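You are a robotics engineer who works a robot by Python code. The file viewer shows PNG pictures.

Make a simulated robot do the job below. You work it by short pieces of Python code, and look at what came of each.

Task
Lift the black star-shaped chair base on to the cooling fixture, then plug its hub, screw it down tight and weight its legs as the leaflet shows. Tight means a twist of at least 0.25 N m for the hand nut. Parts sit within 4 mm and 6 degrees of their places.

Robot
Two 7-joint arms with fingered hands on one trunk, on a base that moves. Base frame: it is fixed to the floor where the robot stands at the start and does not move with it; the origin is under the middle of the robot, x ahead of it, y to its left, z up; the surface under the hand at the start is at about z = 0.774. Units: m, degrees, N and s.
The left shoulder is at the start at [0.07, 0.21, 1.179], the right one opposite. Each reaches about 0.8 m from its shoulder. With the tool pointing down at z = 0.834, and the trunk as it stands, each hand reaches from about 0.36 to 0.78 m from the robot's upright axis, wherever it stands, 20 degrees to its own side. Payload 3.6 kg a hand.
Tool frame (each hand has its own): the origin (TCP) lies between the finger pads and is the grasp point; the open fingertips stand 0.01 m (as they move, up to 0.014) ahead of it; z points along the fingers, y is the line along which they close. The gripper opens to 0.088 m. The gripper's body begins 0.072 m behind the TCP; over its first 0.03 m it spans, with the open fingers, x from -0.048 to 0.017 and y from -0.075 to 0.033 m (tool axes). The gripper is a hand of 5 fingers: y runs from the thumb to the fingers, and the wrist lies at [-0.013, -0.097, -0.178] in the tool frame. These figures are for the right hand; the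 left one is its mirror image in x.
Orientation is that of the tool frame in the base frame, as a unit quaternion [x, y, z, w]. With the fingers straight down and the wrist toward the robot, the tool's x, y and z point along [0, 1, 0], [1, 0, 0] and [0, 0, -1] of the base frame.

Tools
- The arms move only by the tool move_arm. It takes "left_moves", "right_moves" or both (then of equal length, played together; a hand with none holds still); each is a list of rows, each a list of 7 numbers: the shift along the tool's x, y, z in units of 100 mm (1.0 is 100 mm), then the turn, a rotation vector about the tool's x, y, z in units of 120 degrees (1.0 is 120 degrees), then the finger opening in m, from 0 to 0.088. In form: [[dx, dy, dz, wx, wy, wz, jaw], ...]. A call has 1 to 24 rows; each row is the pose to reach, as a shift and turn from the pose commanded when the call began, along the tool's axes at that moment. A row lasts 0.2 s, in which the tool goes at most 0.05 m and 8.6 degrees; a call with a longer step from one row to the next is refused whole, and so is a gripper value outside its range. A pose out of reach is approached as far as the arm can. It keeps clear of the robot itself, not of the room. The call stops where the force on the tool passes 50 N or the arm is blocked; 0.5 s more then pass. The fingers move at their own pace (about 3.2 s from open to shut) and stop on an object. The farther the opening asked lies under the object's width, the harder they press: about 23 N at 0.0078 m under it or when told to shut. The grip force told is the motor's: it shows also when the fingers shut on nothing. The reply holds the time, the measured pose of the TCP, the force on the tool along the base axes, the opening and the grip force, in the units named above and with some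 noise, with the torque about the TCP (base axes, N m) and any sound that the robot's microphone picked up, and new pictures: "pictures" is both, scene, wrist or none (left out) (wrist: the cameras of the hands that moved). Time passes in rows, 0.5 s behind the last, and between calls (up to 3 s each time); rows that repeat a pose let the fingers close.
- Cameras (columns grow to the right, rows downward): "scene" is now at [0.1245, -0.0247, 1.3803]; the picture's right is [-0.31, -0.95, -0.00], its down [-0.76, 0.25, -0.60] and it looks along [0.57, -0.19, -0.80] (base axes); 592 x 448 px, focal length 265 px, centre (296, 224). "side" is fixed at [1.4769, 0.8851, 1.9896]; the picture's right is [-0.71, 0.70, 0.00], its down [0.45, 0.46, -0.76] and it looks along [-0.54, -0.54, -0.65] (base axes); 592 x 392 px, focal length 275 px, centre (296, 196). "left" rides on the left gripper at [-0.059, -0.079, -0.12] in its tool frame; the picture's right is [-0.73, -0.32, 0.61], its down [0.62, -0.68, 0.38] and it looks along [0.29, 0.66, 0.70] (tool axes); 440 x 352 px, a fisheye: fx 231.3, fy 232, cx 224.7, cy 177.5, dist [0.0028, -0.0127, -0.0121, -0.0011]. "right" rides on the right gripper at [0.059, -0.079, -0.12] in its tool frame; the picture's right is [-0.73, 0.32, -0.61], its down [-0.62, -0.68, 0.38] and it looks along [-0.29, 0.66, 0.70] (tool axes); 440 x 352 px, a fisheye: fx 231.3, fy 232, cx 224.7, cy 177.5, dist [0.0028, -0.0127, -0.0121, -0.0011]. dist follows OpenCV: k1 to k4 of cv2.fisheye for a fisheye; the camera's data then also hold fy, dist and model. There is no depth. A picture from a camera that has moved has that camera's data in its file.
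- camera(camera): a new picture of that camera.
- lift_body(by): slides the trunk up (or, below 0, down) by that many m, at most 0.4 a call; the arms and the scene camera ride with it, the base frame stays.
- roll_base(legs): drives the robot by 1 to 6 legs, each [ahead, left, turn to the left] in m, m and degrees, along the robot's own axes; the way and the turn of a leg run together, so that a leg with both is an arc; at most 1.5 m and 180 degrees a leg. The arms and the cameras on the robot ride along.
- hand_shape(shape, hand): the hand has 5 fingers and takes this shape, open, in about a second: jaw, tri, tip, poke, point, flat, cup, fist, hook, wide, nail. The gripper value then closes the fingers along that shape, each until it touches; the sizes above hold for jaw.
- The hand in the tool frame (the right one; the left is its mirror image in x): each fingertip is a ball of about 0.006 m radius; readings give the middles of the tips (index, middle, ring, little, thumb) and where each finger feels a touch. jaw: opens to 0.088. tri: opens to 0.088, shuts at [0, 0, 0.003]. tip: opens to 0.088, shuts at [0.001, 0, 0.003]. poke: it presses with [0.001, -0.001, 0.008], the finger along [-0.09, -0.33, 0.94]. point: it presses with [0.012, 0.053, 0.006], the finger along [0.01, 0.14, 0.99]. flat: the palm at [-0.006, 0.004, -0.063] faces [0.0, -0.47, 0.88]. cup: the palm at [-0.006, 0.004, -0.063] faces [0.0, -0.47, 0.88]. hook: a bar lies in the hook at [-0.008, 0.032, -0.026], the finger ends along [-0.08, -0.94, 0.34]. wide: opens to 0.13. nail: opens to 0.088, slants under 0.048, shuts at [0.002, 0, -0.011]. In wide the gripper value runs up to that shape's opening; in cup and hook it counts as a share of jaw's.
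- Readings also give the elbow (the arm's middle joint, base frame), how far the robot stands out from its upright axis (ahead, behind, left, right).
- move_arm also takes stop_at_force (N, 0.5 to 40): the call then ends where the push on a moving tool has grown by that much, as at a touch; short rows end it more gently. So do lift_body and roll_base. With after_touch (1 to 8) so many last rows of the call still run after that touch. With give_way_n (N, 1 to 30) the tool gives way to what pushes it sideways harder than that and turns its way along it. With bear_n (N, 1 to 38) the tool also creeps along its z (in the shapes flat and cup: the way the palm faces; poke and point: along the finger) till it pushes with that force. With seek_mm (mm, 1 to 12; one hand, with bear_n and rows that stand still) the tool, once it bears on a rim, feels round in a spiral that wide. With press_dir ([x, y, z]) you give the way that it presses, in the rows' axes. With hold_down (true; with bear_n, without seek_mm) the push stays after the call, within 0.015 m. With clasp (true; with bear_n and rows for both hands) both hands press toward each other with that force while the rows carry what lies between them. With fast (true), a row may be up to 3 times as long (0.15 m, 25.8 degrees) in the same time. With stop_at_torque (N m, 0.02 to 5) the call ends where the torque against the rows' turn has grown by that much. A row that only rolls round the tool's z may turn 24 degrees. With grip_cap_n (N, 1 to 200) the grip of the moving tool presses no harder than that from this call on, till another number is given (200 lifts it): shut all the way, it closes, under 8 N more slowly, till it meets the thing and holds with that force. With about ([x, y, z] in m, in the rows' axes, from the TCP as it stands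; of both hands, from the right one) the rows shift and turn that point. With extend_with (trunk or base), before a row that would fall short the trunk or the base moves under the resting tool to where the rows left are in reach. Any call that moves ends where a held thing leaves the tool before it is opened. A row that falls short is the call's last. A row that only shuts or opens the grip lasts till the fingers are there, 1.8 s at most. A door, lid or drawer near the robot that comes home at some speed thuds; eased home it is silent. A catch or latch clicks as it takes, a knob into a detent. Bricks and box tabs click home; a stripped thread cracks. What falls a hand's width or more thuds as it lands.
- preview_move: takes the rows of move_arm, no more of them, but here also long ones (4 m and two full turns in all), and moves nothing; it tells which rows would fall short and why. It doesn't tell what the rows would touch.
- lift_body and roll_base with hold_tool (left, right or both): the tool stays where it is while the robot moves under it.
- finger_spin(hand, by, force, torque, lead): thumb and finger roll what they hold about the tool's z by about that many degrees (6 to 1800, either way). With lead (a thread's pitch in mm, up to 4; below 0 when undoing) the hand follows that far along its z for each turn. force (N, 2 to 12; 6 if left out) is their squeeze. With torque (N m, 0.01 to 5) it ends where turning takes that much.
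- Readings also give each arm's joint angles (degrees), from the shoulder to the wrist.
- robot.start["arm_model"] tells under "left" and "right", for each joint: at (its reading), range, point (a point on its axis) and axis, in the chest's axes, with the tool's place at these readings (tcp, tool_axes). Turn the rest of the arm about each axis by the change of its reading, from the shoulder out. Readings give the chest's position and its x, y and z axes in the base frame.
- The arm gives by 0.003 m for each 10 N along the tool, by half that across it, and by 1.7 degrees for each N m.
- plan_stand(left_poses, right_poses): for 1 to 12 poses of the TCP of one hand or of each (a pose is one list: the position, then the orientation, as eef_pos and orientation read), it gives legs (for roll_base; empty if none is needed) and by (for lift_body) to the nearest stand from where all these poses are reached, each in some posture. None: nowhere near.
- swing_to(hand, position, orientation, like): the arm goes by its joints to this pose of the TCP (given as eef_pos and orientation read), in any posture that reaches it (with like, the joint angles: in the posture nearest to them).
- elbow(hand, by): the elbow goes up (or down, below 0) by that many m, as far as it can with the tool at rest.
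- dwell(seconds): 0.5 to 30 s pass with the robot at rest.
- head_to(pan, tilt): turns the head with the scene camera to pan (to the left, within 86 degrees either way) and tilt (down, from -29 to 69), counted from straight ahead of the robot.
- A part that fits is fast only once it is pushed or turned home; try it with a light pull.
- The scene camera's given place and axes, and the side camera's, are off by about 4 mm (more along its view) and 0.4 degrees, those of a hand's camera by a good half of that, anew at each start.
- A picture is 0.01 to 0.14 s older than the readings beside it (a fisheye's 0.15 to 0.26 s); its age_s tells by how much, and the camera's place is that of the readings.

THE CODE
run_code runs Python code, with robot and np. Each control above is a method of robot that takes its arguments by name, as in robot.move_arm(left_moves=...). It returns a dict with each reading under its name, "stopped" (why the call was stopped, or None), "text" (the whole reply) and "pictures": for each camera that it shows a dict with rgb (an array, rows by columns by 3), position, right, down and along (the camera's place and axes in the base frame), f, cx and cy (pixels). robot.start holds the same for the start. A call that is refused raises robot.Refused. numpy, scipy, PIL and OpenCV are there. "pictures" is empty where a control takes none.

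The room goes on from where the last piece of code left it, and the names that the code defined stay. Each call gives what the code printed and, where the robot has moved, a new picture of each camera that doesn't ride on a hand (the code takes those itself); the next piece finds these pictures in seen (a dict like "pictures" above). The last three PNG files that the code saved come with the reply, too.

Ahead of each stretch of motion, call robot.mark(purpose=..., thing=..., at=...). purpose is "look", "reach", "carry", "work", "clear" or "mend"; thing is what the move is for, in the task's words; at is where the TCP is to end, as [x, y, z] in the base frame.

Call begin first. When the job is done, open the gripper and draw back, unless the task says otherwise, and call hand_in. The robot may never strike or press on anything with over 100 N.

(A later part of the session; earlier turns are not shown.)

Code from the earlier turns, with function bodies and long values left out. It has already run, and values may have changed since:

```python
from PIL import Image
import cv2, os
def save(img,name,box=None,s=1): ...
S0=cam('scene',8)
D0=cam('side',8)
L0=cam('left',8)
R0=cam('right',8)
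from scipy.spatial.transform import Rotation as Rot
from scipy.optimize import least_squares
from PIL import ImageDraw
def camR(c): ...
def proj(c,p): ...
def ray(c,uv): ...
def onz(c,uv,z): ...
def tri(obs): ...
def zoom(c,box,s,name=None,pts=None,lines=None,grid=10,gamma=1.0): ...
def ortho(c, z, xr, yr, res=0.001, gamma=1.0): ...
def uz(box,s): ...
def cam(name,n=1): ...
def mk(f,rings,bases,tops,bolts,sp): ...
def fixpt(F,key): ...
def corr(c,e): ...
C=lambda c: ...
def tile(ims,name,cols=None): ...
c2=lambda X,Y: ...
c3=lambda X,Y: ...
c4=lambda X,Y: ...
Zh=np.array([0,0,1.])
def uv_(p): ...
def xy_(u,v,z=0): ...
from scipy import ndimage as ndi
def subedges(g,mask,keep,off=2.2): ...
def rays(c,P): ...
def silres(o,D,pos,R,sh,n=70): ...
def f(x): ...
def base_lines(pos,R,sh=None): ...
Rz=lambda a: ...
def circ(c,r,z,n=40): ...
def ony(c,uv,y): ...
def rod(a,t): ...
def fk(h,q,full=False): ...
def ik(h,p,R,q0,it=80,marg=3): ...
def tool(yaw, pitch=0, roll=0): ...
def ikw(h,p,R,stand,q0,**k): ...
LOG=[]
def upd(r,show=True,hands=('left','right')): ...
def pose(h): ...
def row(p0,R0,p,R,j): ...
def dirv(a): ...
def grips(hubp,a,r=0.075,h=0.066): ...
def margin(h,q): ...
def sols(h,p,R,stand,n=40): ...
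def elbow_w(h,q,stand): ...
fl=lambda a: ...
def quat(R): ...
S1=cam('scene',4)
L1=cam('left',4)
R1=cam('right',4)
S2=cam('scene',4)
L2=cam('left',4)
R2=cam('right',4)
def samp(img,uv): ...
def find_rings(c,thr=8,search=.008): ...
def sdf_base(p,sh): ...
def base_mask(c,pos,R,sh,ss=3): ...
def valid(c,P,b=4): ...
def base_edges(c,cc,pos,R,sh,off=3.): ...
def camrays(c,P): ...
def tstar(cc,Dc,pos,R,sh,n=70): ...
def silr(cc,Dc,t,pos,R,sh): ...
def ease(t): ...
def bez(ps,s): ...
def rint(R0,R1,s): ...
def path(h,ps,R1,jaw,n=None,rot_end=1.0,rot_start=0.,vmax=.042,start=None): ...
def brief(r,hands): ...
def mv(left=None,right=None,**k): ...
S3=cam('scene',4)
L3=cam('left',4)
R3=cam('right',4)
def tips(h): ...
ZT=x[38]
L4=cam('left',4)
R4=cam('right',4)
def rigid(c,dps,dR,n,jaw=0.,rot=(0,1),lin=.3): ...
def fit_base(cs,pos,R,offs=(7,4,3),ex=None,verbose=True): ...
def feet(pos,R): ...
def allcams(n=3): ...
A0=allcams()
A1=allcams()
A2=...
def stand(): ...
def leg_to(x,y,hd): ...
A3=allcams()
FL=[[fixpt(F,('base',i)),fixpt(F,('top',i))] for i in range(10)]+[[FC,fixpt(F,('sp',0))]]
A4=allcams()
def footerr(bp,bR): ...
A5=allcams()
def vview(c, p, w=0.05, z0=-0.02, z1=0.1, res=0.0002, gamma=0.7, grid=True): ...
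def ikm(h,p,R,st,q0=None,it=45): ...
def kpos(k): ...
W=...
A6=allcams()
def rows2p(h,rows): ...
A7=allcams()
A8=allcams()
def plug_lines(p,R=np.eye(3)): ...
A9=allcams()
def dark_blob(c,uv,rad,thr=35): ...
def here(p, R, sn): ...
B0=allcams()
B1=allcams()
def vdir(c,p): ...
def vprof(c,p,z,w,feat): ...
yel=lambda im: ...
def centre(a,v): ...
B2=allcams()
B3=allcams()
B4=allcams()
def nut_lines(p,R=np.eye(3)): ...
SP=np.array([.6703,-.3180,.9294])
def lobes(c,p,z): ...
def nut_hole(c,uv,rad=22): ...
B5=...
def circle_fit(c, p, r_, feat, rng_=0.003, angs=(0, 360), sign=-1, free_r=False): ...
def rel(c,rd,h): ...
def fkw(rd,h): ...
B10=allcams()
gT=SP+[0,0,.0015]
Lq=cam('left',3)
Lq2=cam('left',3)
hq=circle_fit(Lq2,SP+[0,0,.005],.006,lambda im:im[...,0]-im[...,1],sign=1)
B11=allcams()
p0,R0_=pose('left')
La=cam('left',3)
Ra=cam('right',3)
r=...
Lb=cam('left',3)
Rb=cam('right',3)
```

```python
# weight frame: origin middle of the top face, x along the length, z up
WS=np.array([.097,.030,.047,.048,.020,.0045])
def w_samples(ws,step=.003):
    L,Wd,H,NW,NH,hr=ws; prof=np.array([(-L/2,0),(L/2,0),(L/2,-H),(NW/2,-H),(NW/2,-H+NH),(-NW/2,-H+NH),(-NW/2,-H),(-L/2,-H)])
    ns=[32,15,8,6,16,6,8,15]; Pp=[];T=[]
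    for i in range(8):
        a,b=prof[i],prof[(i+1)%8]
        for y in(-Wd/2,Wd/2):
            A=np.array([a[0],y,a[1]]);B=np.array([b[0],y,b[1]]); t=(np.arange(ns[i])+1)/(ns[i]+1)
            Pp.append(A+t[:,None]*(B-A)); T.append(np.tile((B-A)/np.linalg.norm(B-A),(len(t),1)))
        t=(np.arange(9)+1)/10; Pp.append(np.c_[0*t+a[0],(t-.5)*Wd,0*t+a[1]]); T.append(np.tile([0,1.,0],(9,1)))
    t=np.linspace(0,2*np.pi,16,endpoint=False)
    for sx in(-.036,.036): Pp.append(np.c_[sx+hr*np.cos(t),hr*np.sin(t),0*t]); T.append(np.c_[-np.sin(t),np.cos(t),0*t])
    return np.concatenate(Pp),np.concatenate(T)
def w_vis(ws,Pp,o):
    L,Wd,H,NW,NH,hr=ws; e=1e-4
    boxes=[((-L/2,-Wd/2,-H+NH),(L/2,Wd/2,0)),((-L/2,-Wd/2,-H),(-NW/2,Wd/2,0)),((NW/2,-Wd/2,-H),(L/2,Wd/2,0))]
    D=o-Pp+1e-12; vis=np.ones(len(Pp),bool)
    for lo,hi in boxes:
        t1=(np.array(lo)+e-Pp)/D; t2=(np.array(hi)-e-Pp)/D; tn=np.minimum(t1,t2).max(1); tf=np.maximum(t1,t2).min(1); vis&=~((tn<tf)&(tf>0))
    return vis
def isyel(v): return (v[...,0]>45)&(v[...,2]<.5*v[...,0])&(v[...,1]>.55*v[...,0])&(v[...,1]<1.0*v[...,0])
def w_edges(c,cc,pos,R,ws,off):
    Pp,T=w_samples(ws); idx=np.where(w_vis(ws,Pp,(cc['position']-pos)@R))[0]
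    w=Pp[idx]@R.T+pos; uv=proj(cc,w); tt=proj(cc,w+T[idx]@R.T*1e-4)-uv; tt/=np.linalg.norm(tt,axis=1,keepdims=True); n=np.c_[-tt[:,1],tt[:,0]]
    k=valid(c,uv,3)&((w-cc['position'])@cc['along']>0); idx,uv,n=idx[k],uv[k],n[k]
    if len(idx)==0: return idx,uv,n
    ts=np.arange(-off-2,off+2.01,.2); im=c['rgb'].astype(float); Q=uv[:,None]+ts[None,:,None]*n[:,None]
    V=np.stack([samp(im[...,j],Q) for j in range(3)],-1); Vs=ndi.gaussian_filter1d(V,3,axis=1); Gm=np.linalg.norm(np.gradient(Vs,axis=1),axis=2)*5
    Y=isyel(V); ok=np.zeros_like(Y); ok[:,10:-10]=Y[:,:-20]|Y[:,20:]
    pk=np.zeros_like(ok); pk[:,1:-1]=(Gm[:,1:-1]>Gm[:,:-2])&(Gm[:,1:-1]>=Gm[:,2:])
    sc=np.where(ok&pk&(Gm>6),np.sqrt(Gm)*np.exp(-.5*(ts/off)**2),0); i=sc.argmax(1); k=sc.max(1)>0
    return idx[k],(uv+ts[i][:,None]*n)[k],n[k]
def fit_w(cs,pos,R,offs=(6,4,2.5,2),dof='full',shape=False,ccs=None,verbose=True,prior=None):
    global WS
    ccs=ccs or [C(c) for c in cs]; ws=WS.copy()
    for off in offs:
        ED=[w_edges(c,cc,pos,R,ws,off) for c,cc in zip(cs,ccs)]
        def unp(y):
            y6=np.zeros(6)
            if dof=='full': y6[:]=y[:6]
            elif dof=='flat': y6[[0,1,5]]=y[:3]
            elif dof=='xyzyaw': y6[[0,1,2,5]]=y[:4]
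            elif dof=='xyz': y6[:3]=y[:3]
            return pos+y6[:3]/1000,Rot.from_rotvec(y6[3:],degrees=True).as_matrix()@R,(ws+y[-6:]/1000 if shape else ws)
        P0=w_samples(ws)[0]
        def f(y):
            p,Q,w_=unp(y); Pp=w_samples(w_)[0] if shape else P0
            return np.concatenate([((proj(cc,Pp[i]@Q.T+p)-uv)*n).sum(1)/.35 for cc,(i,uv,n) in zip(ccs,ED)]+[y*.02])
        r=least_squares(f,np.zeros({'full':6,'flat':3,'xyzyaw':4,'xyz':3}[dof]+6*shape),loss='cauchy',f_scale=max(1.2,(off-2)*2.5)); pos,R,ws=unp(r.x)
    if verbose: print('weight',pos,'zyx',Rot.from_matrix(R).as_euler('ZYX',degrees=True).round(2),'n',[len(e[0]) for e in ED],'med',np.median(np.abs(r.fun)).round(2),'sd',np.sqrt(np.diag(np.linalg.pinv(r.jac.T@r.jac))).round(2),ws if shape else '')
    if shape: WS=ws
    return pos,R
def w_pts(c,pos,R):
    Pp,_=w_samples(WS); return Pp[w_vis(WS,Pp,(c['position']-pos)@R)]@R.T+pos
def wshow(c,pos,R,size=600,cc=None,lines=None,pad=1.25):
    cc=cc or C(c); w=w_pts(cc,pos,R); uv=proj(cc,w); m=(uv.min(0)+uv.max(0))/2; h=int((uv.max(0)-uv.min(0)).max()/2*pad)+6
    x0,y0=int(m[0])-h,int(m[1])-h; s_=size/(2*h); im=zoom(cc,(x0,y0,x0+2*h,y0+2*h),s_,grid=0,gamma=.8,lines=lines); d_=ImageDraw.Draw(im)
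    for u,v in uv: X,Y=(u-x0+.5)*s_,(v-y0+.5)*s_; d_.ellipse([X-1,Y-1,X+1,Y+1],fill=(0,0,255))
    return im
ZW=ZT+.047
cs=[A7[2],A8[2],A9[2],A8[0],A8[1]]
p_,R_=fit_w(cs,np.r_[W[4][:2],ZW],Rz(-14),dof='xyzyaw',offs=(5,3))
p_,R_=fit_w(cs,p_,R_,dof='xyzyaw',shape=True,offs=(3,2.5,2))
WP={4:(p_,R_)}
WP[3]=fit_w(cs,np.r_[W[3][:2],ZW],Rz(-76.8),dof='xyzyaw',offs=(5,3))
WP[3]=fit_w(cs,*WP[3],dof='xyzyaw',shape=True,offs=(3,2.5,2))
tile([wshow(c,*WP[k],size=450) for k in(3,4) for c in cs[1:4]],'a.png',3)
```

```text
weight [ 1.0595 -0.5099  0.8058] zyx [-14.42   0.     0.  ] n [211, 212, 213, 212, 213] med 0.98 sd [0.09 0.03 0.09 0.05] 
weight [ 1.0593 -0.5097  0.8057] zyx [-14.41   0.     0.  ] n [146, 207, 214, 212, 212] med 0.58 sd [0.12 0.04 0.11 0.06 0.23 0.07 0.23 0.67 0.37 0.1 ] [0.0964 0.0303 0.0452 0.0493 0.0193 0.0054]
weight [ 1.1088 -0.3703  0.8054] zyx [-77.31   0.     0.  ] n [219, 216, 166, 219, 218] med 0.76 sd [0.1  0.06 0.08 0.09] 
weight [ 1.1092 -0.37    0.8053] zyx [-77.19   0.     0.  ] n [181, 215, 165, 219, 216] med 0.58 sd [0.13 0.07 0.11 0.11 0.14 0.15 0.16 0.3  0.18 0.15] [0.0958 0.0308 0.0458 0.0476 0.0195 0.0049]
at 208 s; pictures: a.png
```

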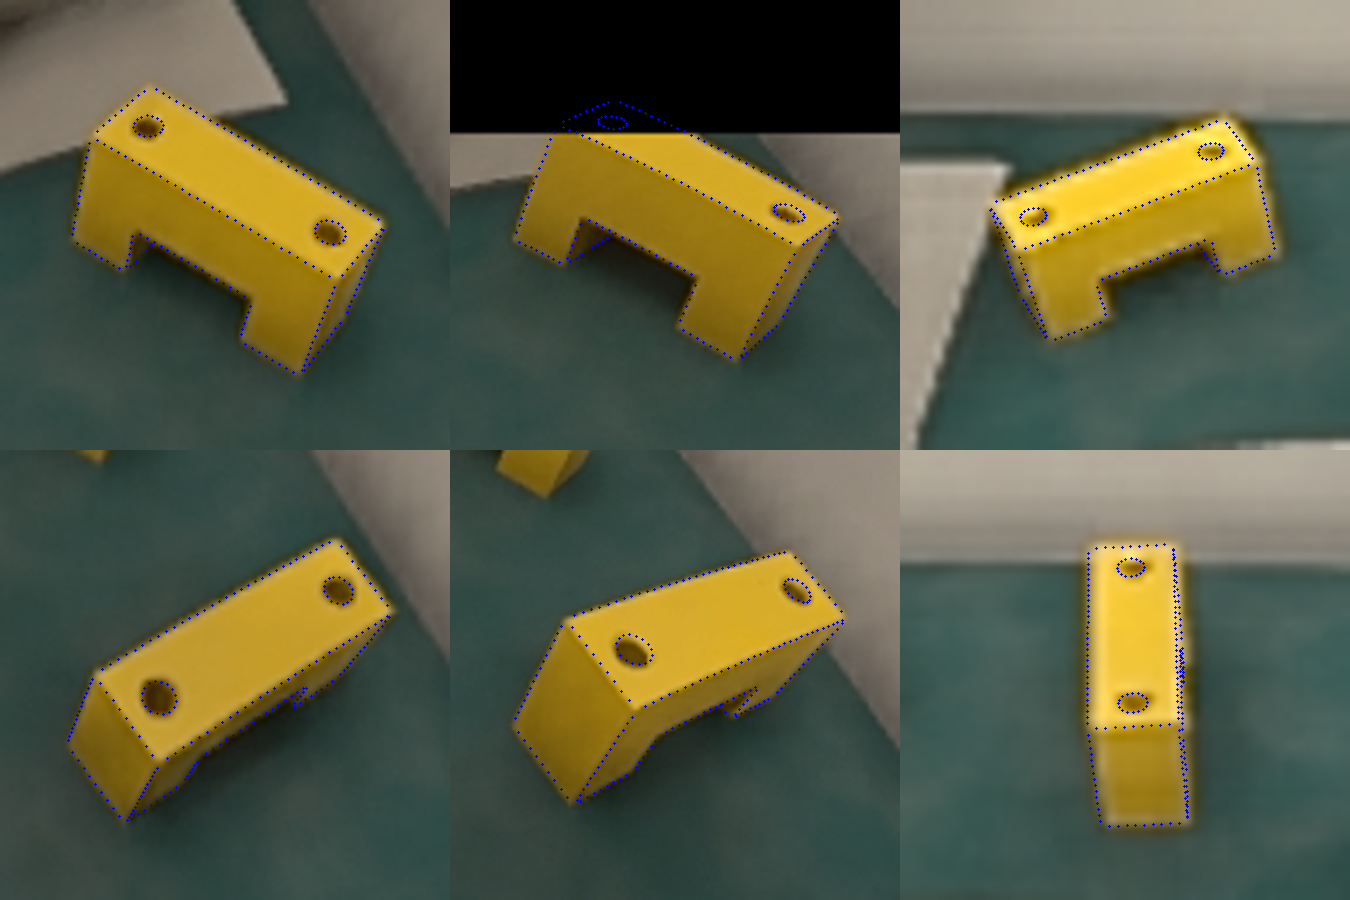

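```python
WS=np.array([.096,.030,.045,.048,.0195,.005]); ZW=.8062
cs=[A3[0],A7[0],B3[0],B11[0],S0,B10[1]]
WP[1]=fit_w(cs,np.r_[W[1][:2],ZW],Rz(70.3),dof='flat',offs=(3,2.5,2))
WP[2]=fit_w(cs,np.r_[W[2][:2],ZW],Rz(67.8),dof='flat',offs=(3,2.5,2))
WP[5]=fit_w([S2,R2,L2,R3,L3,R4,L4,D0],np.r_[W[5][:2],ZW],Rz(65.9),dof='flat',offs=(3,2.5,2))
p1,R1_=WP[1]; p2,R2_=WP[2]
print('W2 in W1 frame',R1_.T@(p2-p1),[R1_.T@(p2+R2_@[x_,-.015,0]-p1) for x_ in(-.048,0,.048)])
print({k:uv_(WP[k][0]) for k in WP})
tile([wshow(B11[0],*WP[1],size=450),wshow(B11[0],*WP[2],size=450),wshow(R3,*WP[5],size=450)],'a.png',3)
# the open fingers seen from the side, for their thickness
def handview(c,p,R,x=0.005,res=.00016):
    ys=np.arange(-.07,.07,res); zs=np.arange(-.07,.02,res); Y,Z=np.meshgrid(ys,zs)
    uv=proj(C(c),np.stack([0*Y+x,Y,Z],-1)@R.T+p).astype(np.float32); im=Image.fromarray(cv2.remap((255*(c['rgb']/255.)**.6).astype(np.uint8),uv[...,0],uv[...,1],cv2.INTER_CUBIC)); d_=ImageDraw.Draw(im)
    for y in np.arange(-.06,.07,.01):
        d_.text(((y+.07)/res-6,2),'%d'%round(y*1000),fill=(0,255,255))
        for z in np.arange(-.06,.02,.01):
            X_,Y_=(y+.07)/res,(z+.07)/res; d_.ellipse([X_-1,Y_-1,X_+1,Y_+1],fill=(255,0,255) if abs(z)<1e-6 else (0,255,255))
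    return im
rd=LOG[2]; tile([handview(R3,np.array(rd['left_eef_pos']),Rot.from_quat(rd['left_orientation']).as_matrix(),-.003),handview(Rb,*pose('left'),-.003)],'b.png',1)
```

```text
weight [ 0.3943 -0.6378  0.8062] zyx [70.83  0.    0.  ] n [204, 210, 210, 209, 206, 205] med 0.58 sd [0.05 0.07 0.09] 
weight [ 0.3363 -0.6536  0.8062] zyx [67.65  0.    0.  ] n [211, 212, 213, 214, 216, 122] med 0.58 sd [0.04 0.07 0.08] 
weight [1.3844 0.2566 0.8062] zyx [65.64  0.    0.  ] n [221, 212, 209, 202, 206, 208, 205, 210] med 0.61 sd [0.11 0.07 0.16] 
W2 in W1 frame [-0.034   0.0496  0.    ] [array([-0.0827,  0.0373,  0.    ]), array([-0.0348,  0.0346,  0.    ]), array([0.0131, 0.032 , 0.    ])]
{4: array([ 1.1702, -0.1117]), 3: array([1.1687, 0.0366]), 1: array([ 0.5906, -0.462 ]), 2: array([ 0.5417, -0.4969]), 5: array([1.2101, 0.7198])}
at 208 s; pictures: a.png, b.png
```

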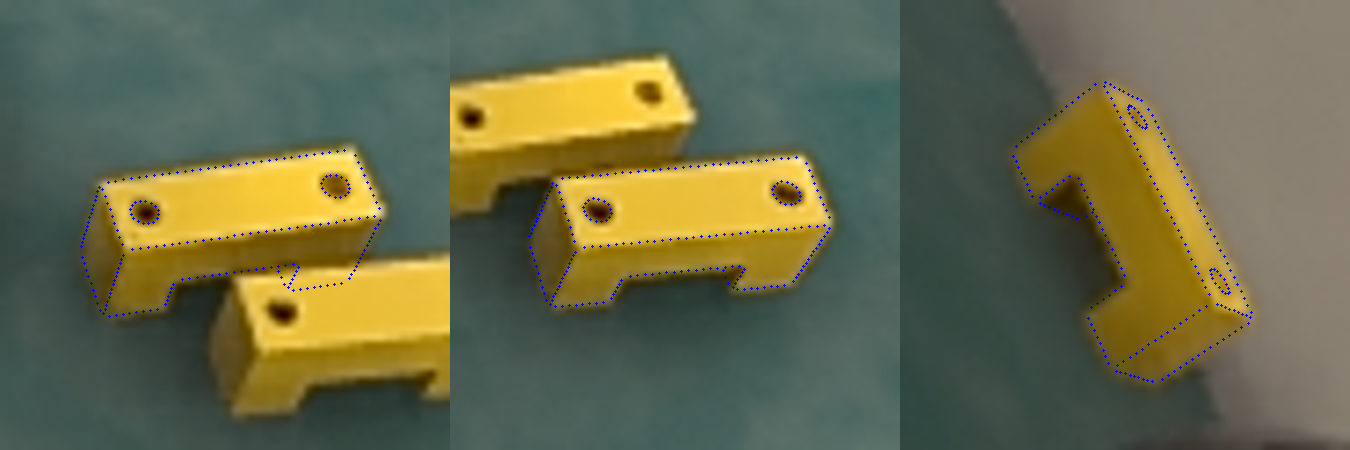

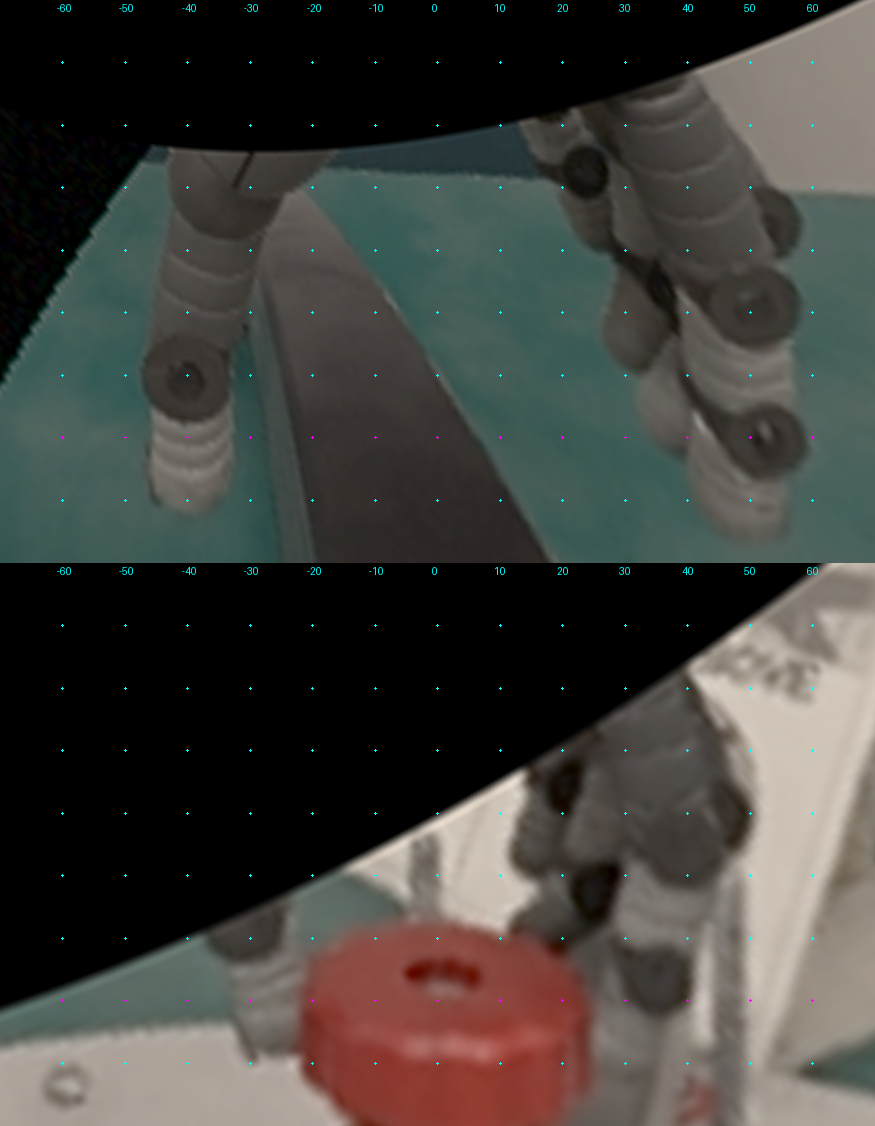

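```python
def rdpose(rd,h): return np.array(rd[h+'_eef_pos']),Rot.from_quat(rd[h+'_orientation']).as_matrix()
idx={rd['clock']:rd for rd in LOG}; print(list(idx))
pp=[rdpose(idx[60.2],'right'),rdpose(idx[51.5],'right')]
tile([handview(B2[1],*pp[0],-.022),handview(B0[1],*pp[1],-.022)],'b.png',1)
p_,R_=pose('right'); uv=proj(C(B11[0]),p_)
rodtop=[p_+R_@[x_,.003,-.024] for x_ in(-.036,.036)]
tile([zoom(C(B11[0]),(uv[0]-25,uv[1]-35,uv[0]+30,uv[1]+20),12,gamma=.5,grid=0,pts=np.r_[tips('right'),rodtop]),
zoom(C(B2[1]),(170,15,225,70),12,gamma=.5,grid=0,pts=[pp[0][0]+pp[0][1]@q for q in[[-.036,.003,-.024],[-.031,-.006,-.057],[-.021,-.005,-.053]]])],'a.png')
```

```text
[3.2, 7.1, 10.7, 12.1, 13.1, 13.6, 16.1, 19.3, 22.9, 25.7, 27.5, 30.3, 33.3, 35.6, 36.5, 38.5, 39.6, 42.8, 43.9, 45.2, 46.8, 51.5, 54.1, 60.2, 61.4, 65.1, 66.0, 69.3, 71.0, 72.3, 76.8, 79.8, 80.7, 105.1, 196.2, 198.5, 199.4, 201.0, 202.8, 207.6]
at 208 s; pictures: b.png, a.png
```

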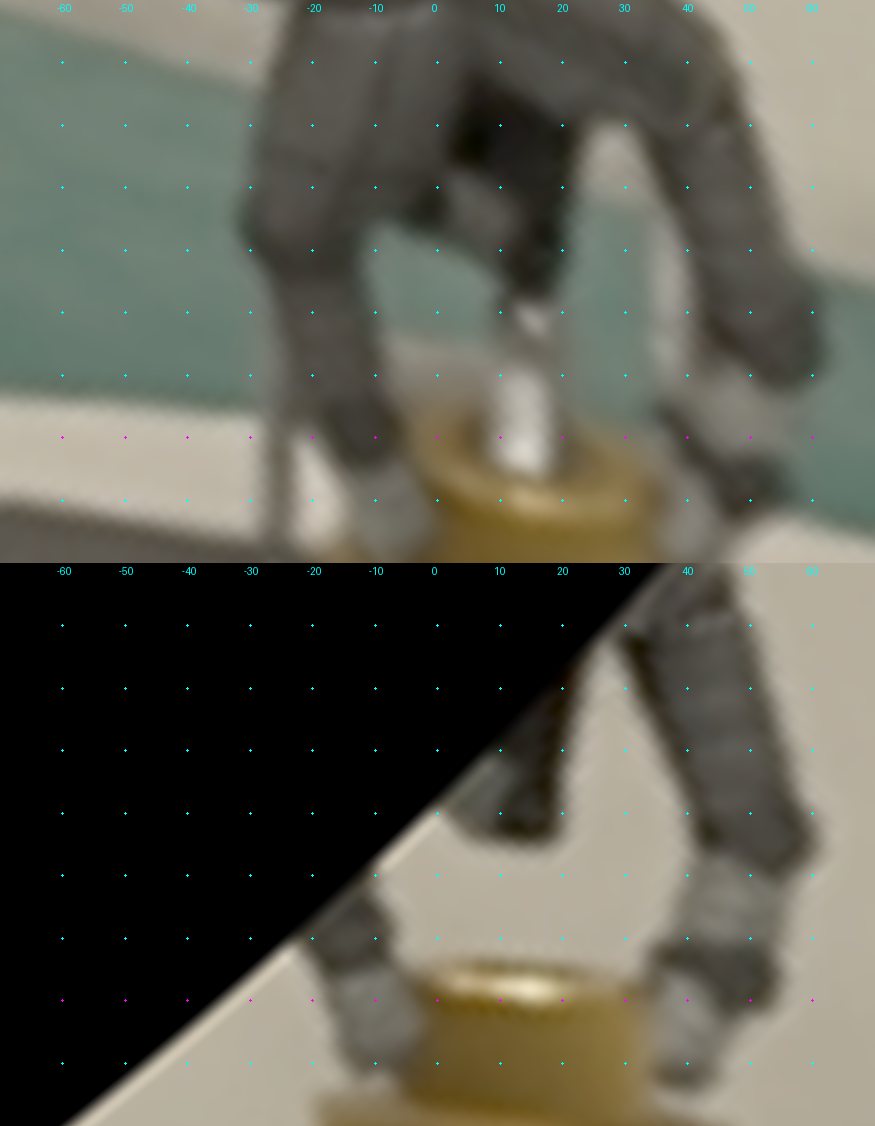

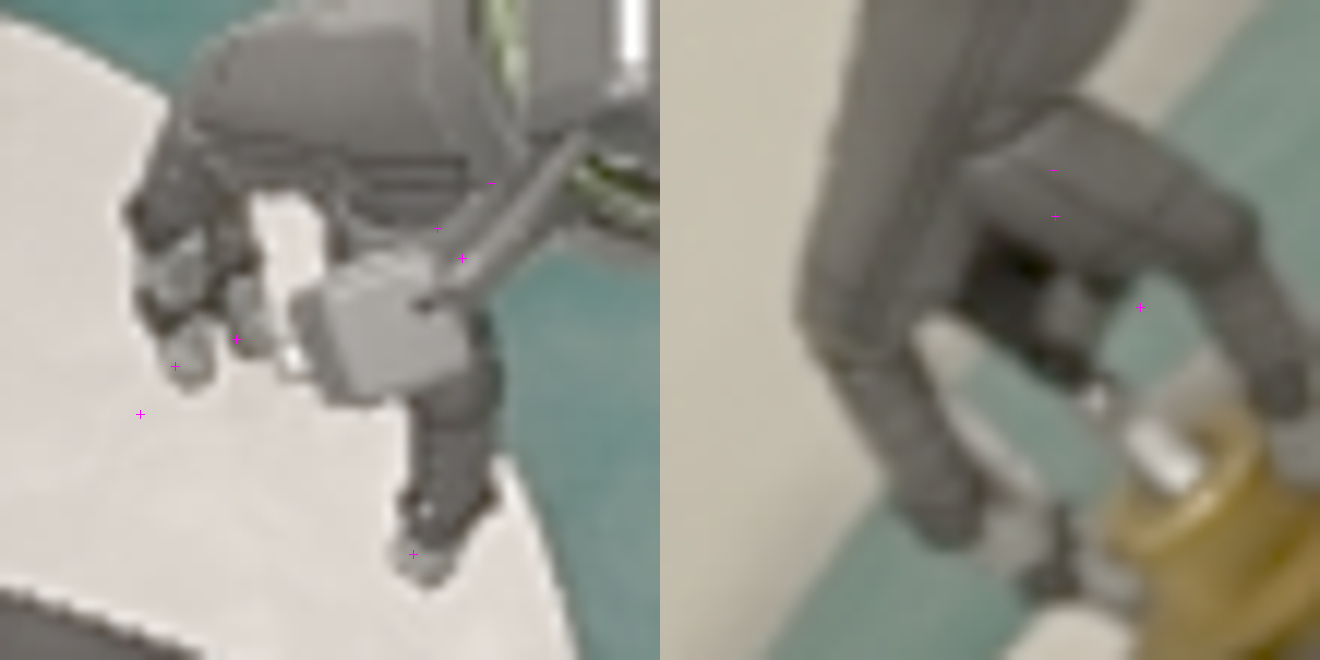

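```python
LPARK=np.array([.50,0.0,.96])
robot.mark(purpose='clear',thing='hand nut',at=fl(LPARK))
r=mv(left=[[0,0,0,0,0,0,.062]]*2)
def wgrip(k,yaw_near,depth=.007):
    p,R=WP[k]; a=np.degrees(np.arctan2(R[1,0],R[0,0]))+90; a=(a-yaw_near+90)%180-90+yaw_near
    return p+[0,0,-depth],a
g,yw=wgrip(2,-20); print(g,yw)
robot.mark(purpose='reach',thing='leg weight',at=fl(g))
pl_=pose('left')[0]; pr_=pose('right')[0]
rl=path('left',[pl_+[0,0,.06],pl_+[-.03,.06,.07],LPARK],tool(-50),.062,n=14)
rr_=path('right',[np.array([.42,-.62,.92]),g+[0,0,.09],g+[0,0,.035]],tool(yw),.042,n=14,rot_end=.85)
pv=robot.preview_move(left_moves=rl,right_moves=rr_)['text'].split('\n')[0]; print(pv)
if pv.startswith('every') and r['left_opening']>.052:
    r=mv(rl,rr_); print(r['right_fingertips'])
    G1=allcams(); q2=fit_w([G1[2]],*WP[2],dof='flat'); q1=fit_w([G1[2]],*WP[1],dof='flat'); fit_w([G1[2]],*WP[2],dof='xyzyaw')
    tile([wshow(G1[2],*q2,size=700,pad=1.6),zoom(C(G1[1]),(120,0,400,280),2.5,gamma=.7,grid=0,lines=FL)],'a.png')
```

```text
t 209.0 stopped: None chest [0.0215, -0.2188, 1.1788]
  left [ 0.6702 -0.315   0.9315] yaw -55.20 z [-0.001  0.002 -1.   ] F [-0.5, 0.1, -0.6] T [-0.02, 0.01, 0.0] open 0.0635 grip 0.1 q [75.7, 16.6, -76.1, 61.3, 75.0, -54.7, -3.1]
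   left_mean force : [-0.23, 0.56, -0.1]
   right_mean force : [0.13, -0.08, -0.03]
   left joints allow a turn about the tool's z of : [30.0, -100.0]
[ 0.3363 -0.6536  0.7992] -22.35415723254539
every row is in reach
t 212.5 stopped: None chest [0.0199, -0.218, 1.1786]
  left [0.5012 0.0003 0.9608] yaw -50.01 z [ 0.001  0.003 -1.   ] F [-0.3, 0.2, 0.2] T [0.0, 0.0, 0.02] open 0.0629 grip 0.1 q [62.9, 86.1, -69.7, 121.9, 88.1, -48.4, -5.8]
  right [ 0.3359 -0.6507  0.8355] yaw -22.43 z [-0.001 -0.003 -1.   ] F [-0.7, -0.3, -0.1] T [0.01, 0.0, -0.01] open 0.0413 grip 0.0 q [90.9, 90.7, -127.7, 127.9, 22.7, -47.7, 81.4]
   left joints allow a turn about the tool's z of : [60.0, -60.0]
   right joints allow a turn about the tool's z of : [40.0, -30.0]
[[0.0067, 0.0269, 0.0034], [-0.007, 0.0267, 0.0037], [-0.021, -0.0061, -0.0459], [-0.031, -0.0061, -0.051], [-0.0002, -0.0287, 0.0025]]
weight [ 0.3356 -0.6521  0.8062] zyx [67.84  0.    0.  ] n [150] med 0.67 sd [0.06 0.05 0.11] 
weight [ 0.3935 -0.6361  0.8062] zyx [71.16  0.    0.  ] n [156] med 0.57 sd [0.05 0.05 0.12] 
weight [ 0.335  -0.6517  0.8075] zyx [67.67  0.    0.  ] n [153] med 0.55 sd [0.12 0.09 0.29 0.09]
at 213 s; pictures: scene, side, a.png
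```

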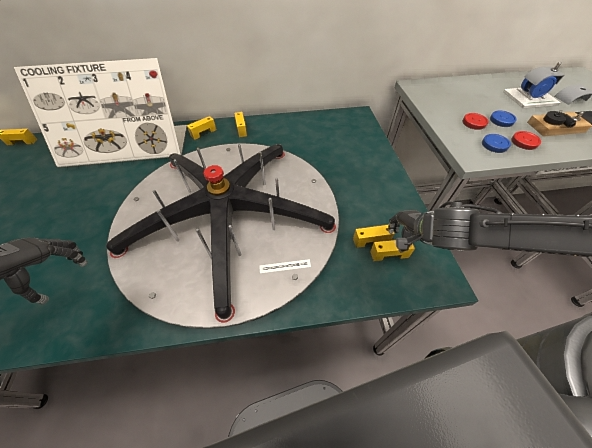

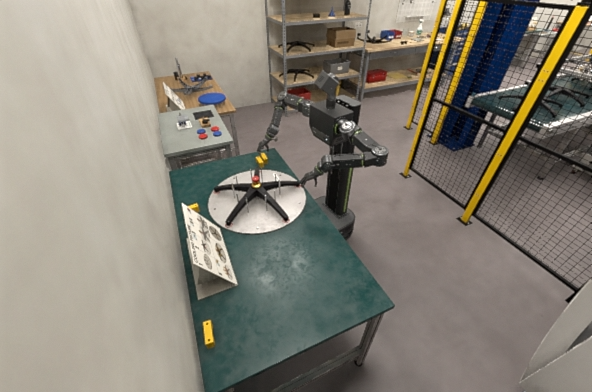

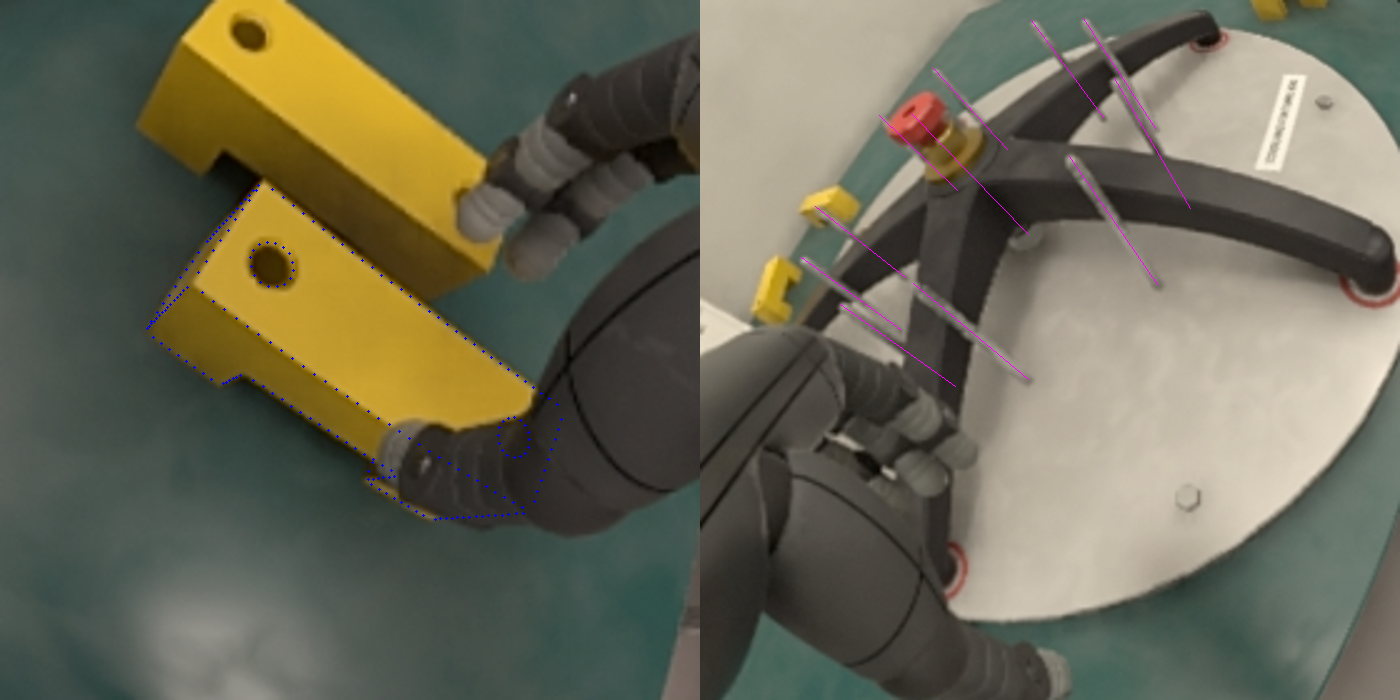

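```python
idx={rd['clock']:rd for rd in LOG}
pairs=[([S0,L0,R0],robot.start),([S1,L1,R1],idx[3.2]),([S2,L2,R2],idx[7.1]),([S3,L3,R3],idx[10.7]),(A0,idx[13.6]),(A1,idx[16.1]),(A2,idx[19.3]),(A3,idx[22.9]),(A4,idx[25.7]),(A5,idx[27.5]),(A6,idx[30.3]),(A7,idx[33.3]),(A8,idx[36.5]),(B0,idx[51.5]),(B1,idx[54.1]),(B2,idx[60.2]),(B4,idx[69.3]),(B5,idx[76.8]),(B11,idx[201.0]),(G1,LOG[-1])]
MOUNT={}
for j,h in((1,'left'),(2,'right')):
    v=np.array([np.r_[rel(cs_[j],rd,h)] for cs_,rd in pairs]); print(h,v.mean(0),v.std(0))
    MOUNT[h]=(v.mean(0)[:3]/1000,Rot.from_euler('xyz',v.mean(0)[3:],degrees=True).as_matrix())
def tcp_cam(c):
    t,Q=MOUNT[c['name']]; R=camR(c)@Q.T; return c['position']-R@t,R
def to_read(c,p,R=None):
    # a pose measured in hand picture c, expressed so that rows built on the readings lead to it
    pc,Rc=tcp_cam(c); p0,R0=pose(c['name']); return p-pc+p0
print(tcp_cam(G1[2])[0],pose('right')[0])
WP[2]=(np.array([.3353,-.6519,.8068]),q2[1]); g,yw=wgrip(2,-20,.0065)
t_=to_read(G1[2],g-.003*dirv(yw))
r=mv(right=path('right',[t_+[0,0,.022],t_],tool(yw),.042,n=5),stop_at_force=5)
G2=cam('right',3); q2=fit_w([G2],*WP[2],dof='xyzyaw')
def in_tool(c,q):
    pc,Rc=tcp_cam(c); t=Rc.T@(q[0]-pc); Q=Rc.T@q[1]; ax=Q[:,0]*np.sign(Q[0,0]); up=-Q[:,2]
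    print('  in tool: top at',(t*1000).round(1),'twist %.1f'%np.degrees(np.arctan2(ax[1],ax[0])),'down axis',np.degrees(up[:2]).round(1)); return t,Q
in_tool(G2,q2); print(r['right_fingertips'])
wshow(G2,*q2,size=800,pad=1.4).save('a.png')
```

```text
left [ -59.7276  -78.631  -120.2922   28.8156  -37.3851 -156.0099] [0.5653 0.6861 1.0434 0.107  0.1064 0.1125]
right [  57.6326  -78.504  -118.8524   28.8197   37.3861  155.9843] [0.7521 0.8273 0.8386 0.0865 0.1041 0.097 ]
[ 0.3364 -0.6505  0.8345] [ 0.3359 -0.6507  0.8355]
t 214.7 stopped: stopped in row 5 (right hand): the force on the tool changed by as much as was asked; the commanded pose now lies on the row's line, as far along as the tool got chest [0.0198, -0.2179, 1.1785]
  right [ 0.3323 -0.6507  0.8068] yaw -22.33 z [ 0.001 -0.004 -1.   ] F [-0.8, -0.8, 0.6] T [-0.06, -0.04, -0.03] open 0.0418 grip 0.0 q [86.6, 87.4, -129.6, 124.8, 15.0, -45.2, 89.4]
   right_touch : [None, [-0.0073, 0.0383, 0.0001], None, None, None]
   right joints allow a turn about the tool's z of : [90.0, -20.0]
   stopped in row 5 (right hand) : the force on the tool changed by as much as was asked; the commanded pose now lies on the row's line, as far along as the tool got
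weight [ 0.3344 -0.6526  0.8073] zyx [67.73  0.    0.  ] n [132] med 0.6 sd [0.15 0.1  0.25 0.12] 
  in tool: top at [ 0.1  2.6 -1.9] twist -0.1 down axis [ 0.2 -0.3]
[[0.0067, 0.0269, 0.0034], [-0.0085, 0.0257, 0.0036], [-0.021, -0.0061, -0.0459], [-0.031, -0.0061, -0.051], [-0.0002, -0.0287, 0.0025]]
at 215 s; pictures: scene, side, a.png
```

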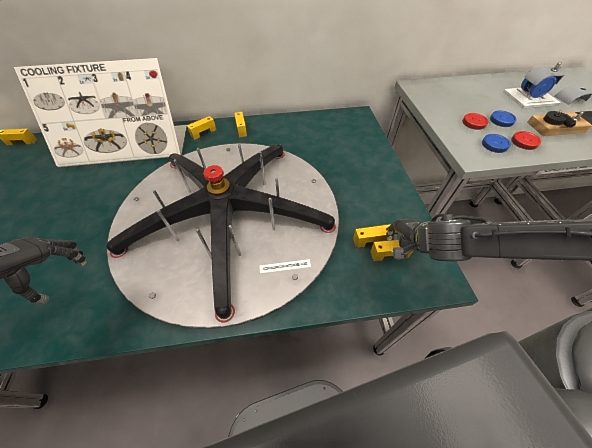

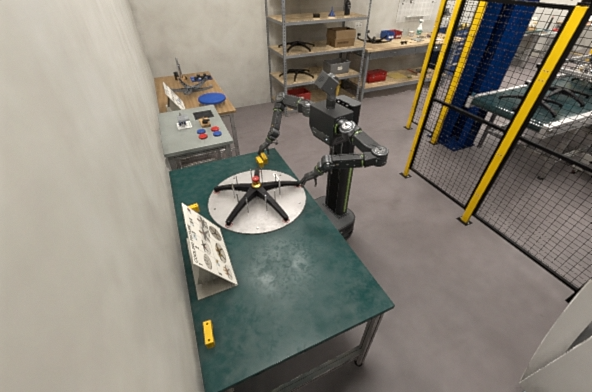

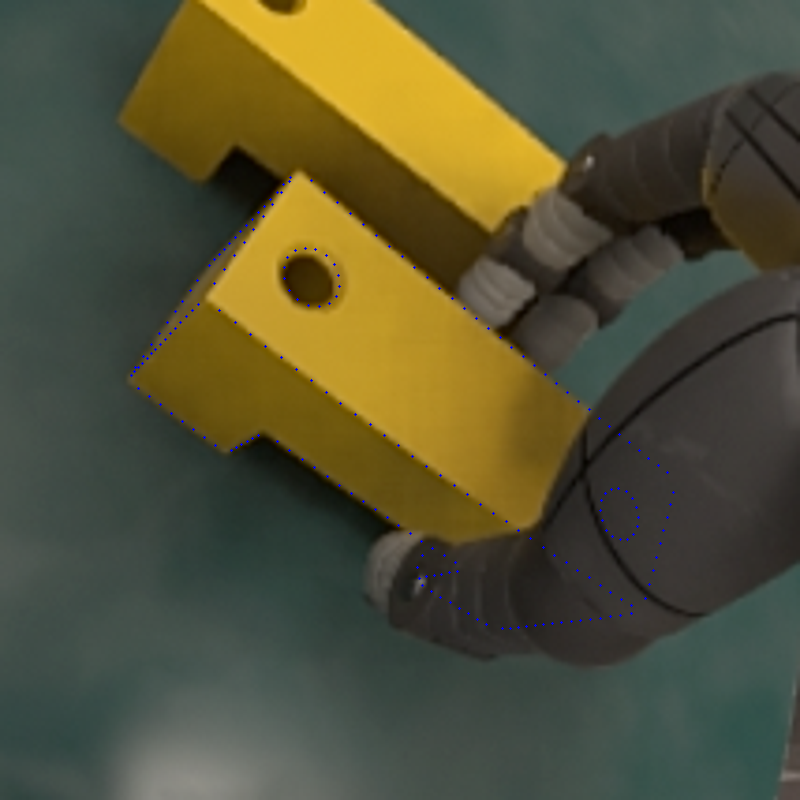

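```python
r=mv(right=[[0,-.035,0.0,0,0,0,.042],[0,-.042,.025,0,0,0,.042],[0,-.042,.05,0,0,0,.042],[0,-.042,.068,0,0,0,.042]],stop_at_force=6)
G3=cam('right',3); q2=fit_w([G3],*q2,dof='full'); in_tool(G3,q2); q1=fit_w([G3],*q1,dof='full'); print(r['right_fingertips'])
wshow(G3,*q2,size=800,pad=1.4).save('a.png')
```

```text
t 216.2 stopped: stopped in row 4 (right hand): the force on the tool changed by as much as was asked; the commanded pose now lies on the row's line, as far along as the tool got chest [0.0197, -0.2176, 1.1785]
  right [ 0.3293 -0.6509  0.8042] yaw -22.33 z [ 0.002 -0.003 -1.   ] F [0.4, 0.1, 1.1] T [-0.07, -0.06, -0.03] open 0.0423 grip 0.1 q [85.9, 87.6, -129.6, 125.0, 14.0, -45.1, 90.1]
   right_touch : [[0.007, 0.0219, 0.0043], [-0.0059, 0.0424, -0.0021], None, None, None]
   right joints allow a turn about the tool's z of : [90.0, -20.0]
   stopped in row 4 (right hand) : the force on the tool changed by as much as was asked; the commanded pose now lies on the row's line, as far along as the tool got
weight [ 0.3367 -0.6512  0.8084] zyx [67.59  0.19  0.33] n [134] med 0.4 sd [0.14 0.11 0.23 0.14 0.13 0.12] 
  in tool: top at [ 0.4  6.  -3.8] twist 0.0 down axis [ 0.  -0.6]
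weight [ 0.3941 -0.6356  0.8085] zyx [71.24 -0.16  0.35] n [119] med 0.42 sd [0.29 0.1  0.27 0.26 0.19 0.33] 
[[0.0074, 0.027, 0.0038], [-0.0066, 0.0269, 0.0025], [-0.021, -0.0061, -0.0459], [-0.031, -0.0061, -0.051], [-0.0002, -0.0287, 0.0025]]
at 216 s; pictures: scene, side, a.png
```

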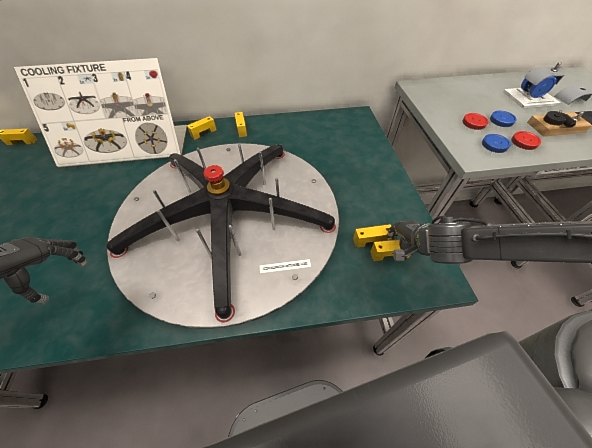

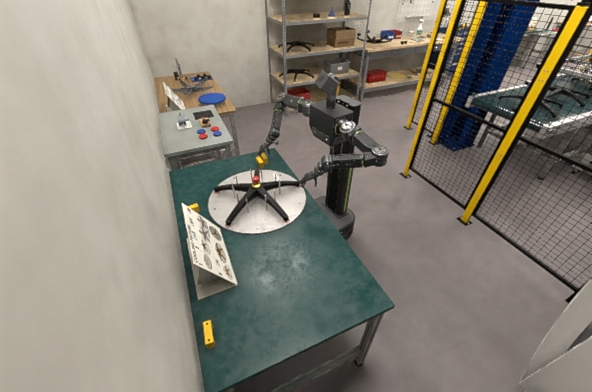

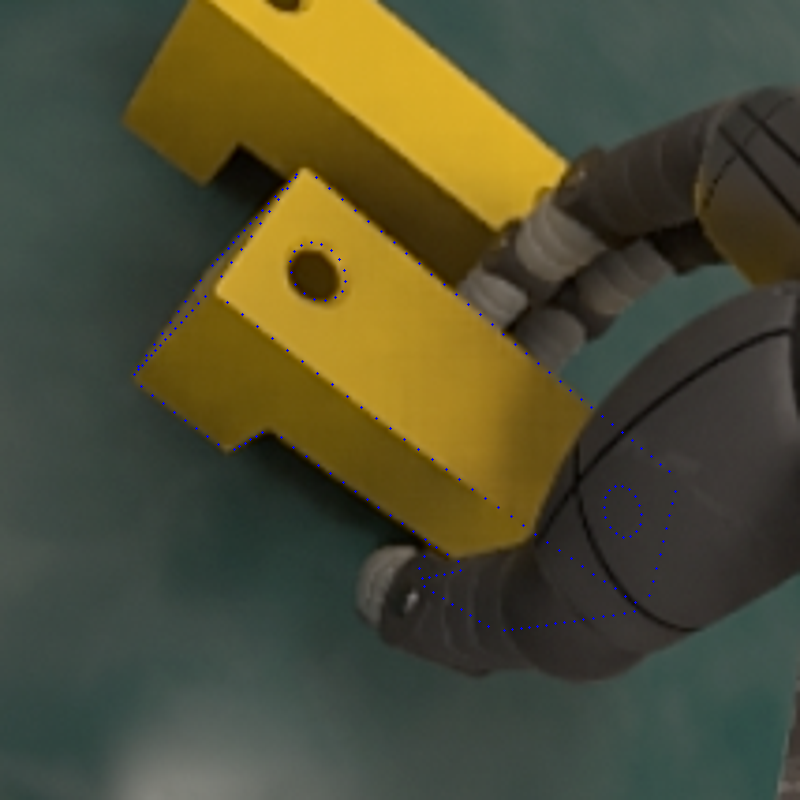

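```python
r=mv(right=[[0,0,.005,-2.5/120,0,0,.042]]+[[0,0,.016,-5/120,0,0,.042]]+[[0,0,.016,-5/120,0,0,0.]]*4,about=[0,.027,.003])
G4=cam('right',3); q2=fit_w([G4],*q2,dof='full',offs=(8,6,4,2.5,2)); rel2=in_tool(G4,q2); print(r['right_fingertips'])
def from_tool(c,rl_): 
    pc,Rc=tcp_cam(c); return pc+Rc@rl_[0],Rc@rl_[1]
ims=[wshow(G4,*q2,size=700,pad=1.4)]
if r['stopped'] is None and r['right_grip_force']>15:
    robot.mark(purpose='carry',thing='leg weight',at=fl(kpos(0)+.878*Zh))
    p0=pose('right')[0]; r=mv(right=path('right',[p0+[0,0,.02]],None,0.,n=4))
    G5=cam('right',3); q2=fit_w([G5],*from_tool(G5,rel2),dof='full',offs=(8,6,4,2.5,2)); rel2=in_tool(G5,q2); print(r['right_fingertips'])
    ims.append(wshow(G5,*q2,size=700,pad=1.4))
tile(ims,'a.png')
```

```text
t 220.1 stopped: None chest [0.0198, -0.2178, 1.1786]
  right [ 0.329  -0.6499  0.7997] yaw -22.27 z [ 0.078 -0.034 -0.996] F [0.1, 0.1, 0.3] T [0.03, 0.01, 0.0] open 0.0268 grip 23.4 q [83.0, 87.4, -130.6, 125.5, 1.8, -45.6, 99.5]
   left_mean force : [-0.08, -0.03, -0.25]
   right_mean force : [-0.16, 0.31, 0.52]
   right_touch : [[0.0067, 0.0227, 0.0032], [-0.0063, 0.0226, 0.0019], None, None, [0.0001, -0.0072, 0.0019]]
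   right joints allow a turn about the tool's z of : [80.0, -30.0]
weight [ 0.3341 -0.6516  0.805 ] zyx [67.73 -0.05  0.39] n [146] med 0.53 sd [0.16 0.11 0.22 0.13 0.14 0.12] 
  in tool: top at [ 0.3  7.5 -7. ] twist 0.0 down axis [ 0.  -5.2]
[[0.0063, 0.026, 0.0037], [-0.0062, 0.0257, 0.0031], [-0.021, -0.0066, -0.0522], [-0.0311, -0.006, -0.0576], [-0.0002, -0.0108, 0.002]]
t 221.9 stopped: None chest [0.0199, -0.2189, 1.1794]
  right [ 0.3281 -0.652   0.8189] yaw -22.37 z [ 0.076 -0.031 -0.997] F [0.0, -0.3, -7.8] T [0.02, 0.08, -0.01] open 0.0266 grip 23.1 q [84.6, 90.9, -128.2, 128.6, 7.1, -46.4, 93.1]
   right_touch : [[0.0079, 0.0217, 0.003], [-0.0075, 0.0226, 0.0029], None, None, [0.0, -0.0075, 0.002]]
   right joints allow a turn about the tool's z of : [40.0, -30.0]
weight [ 0.3346 -0.6512  0.8256] zyx [68.96  0.77  0.41] n [136] med 0.54 sd [0.23 0.13 0.37 0.12 0.17 0.11] 
  in tool: top at [ 0.3  7.6 -5.6] twist -1.3 down axis [-0.8 -5.2]
[[0.0086, 0.0256, 0.0024], [-0.0062, 0.0257, 0.0031], [-0.0208, -0.004, -0.0546], [-0.0308, -0.0051, -0.0583], [-0.0002, -0.0108, 0.002]]
at 222 s; pictures: scene, side, a.png
```

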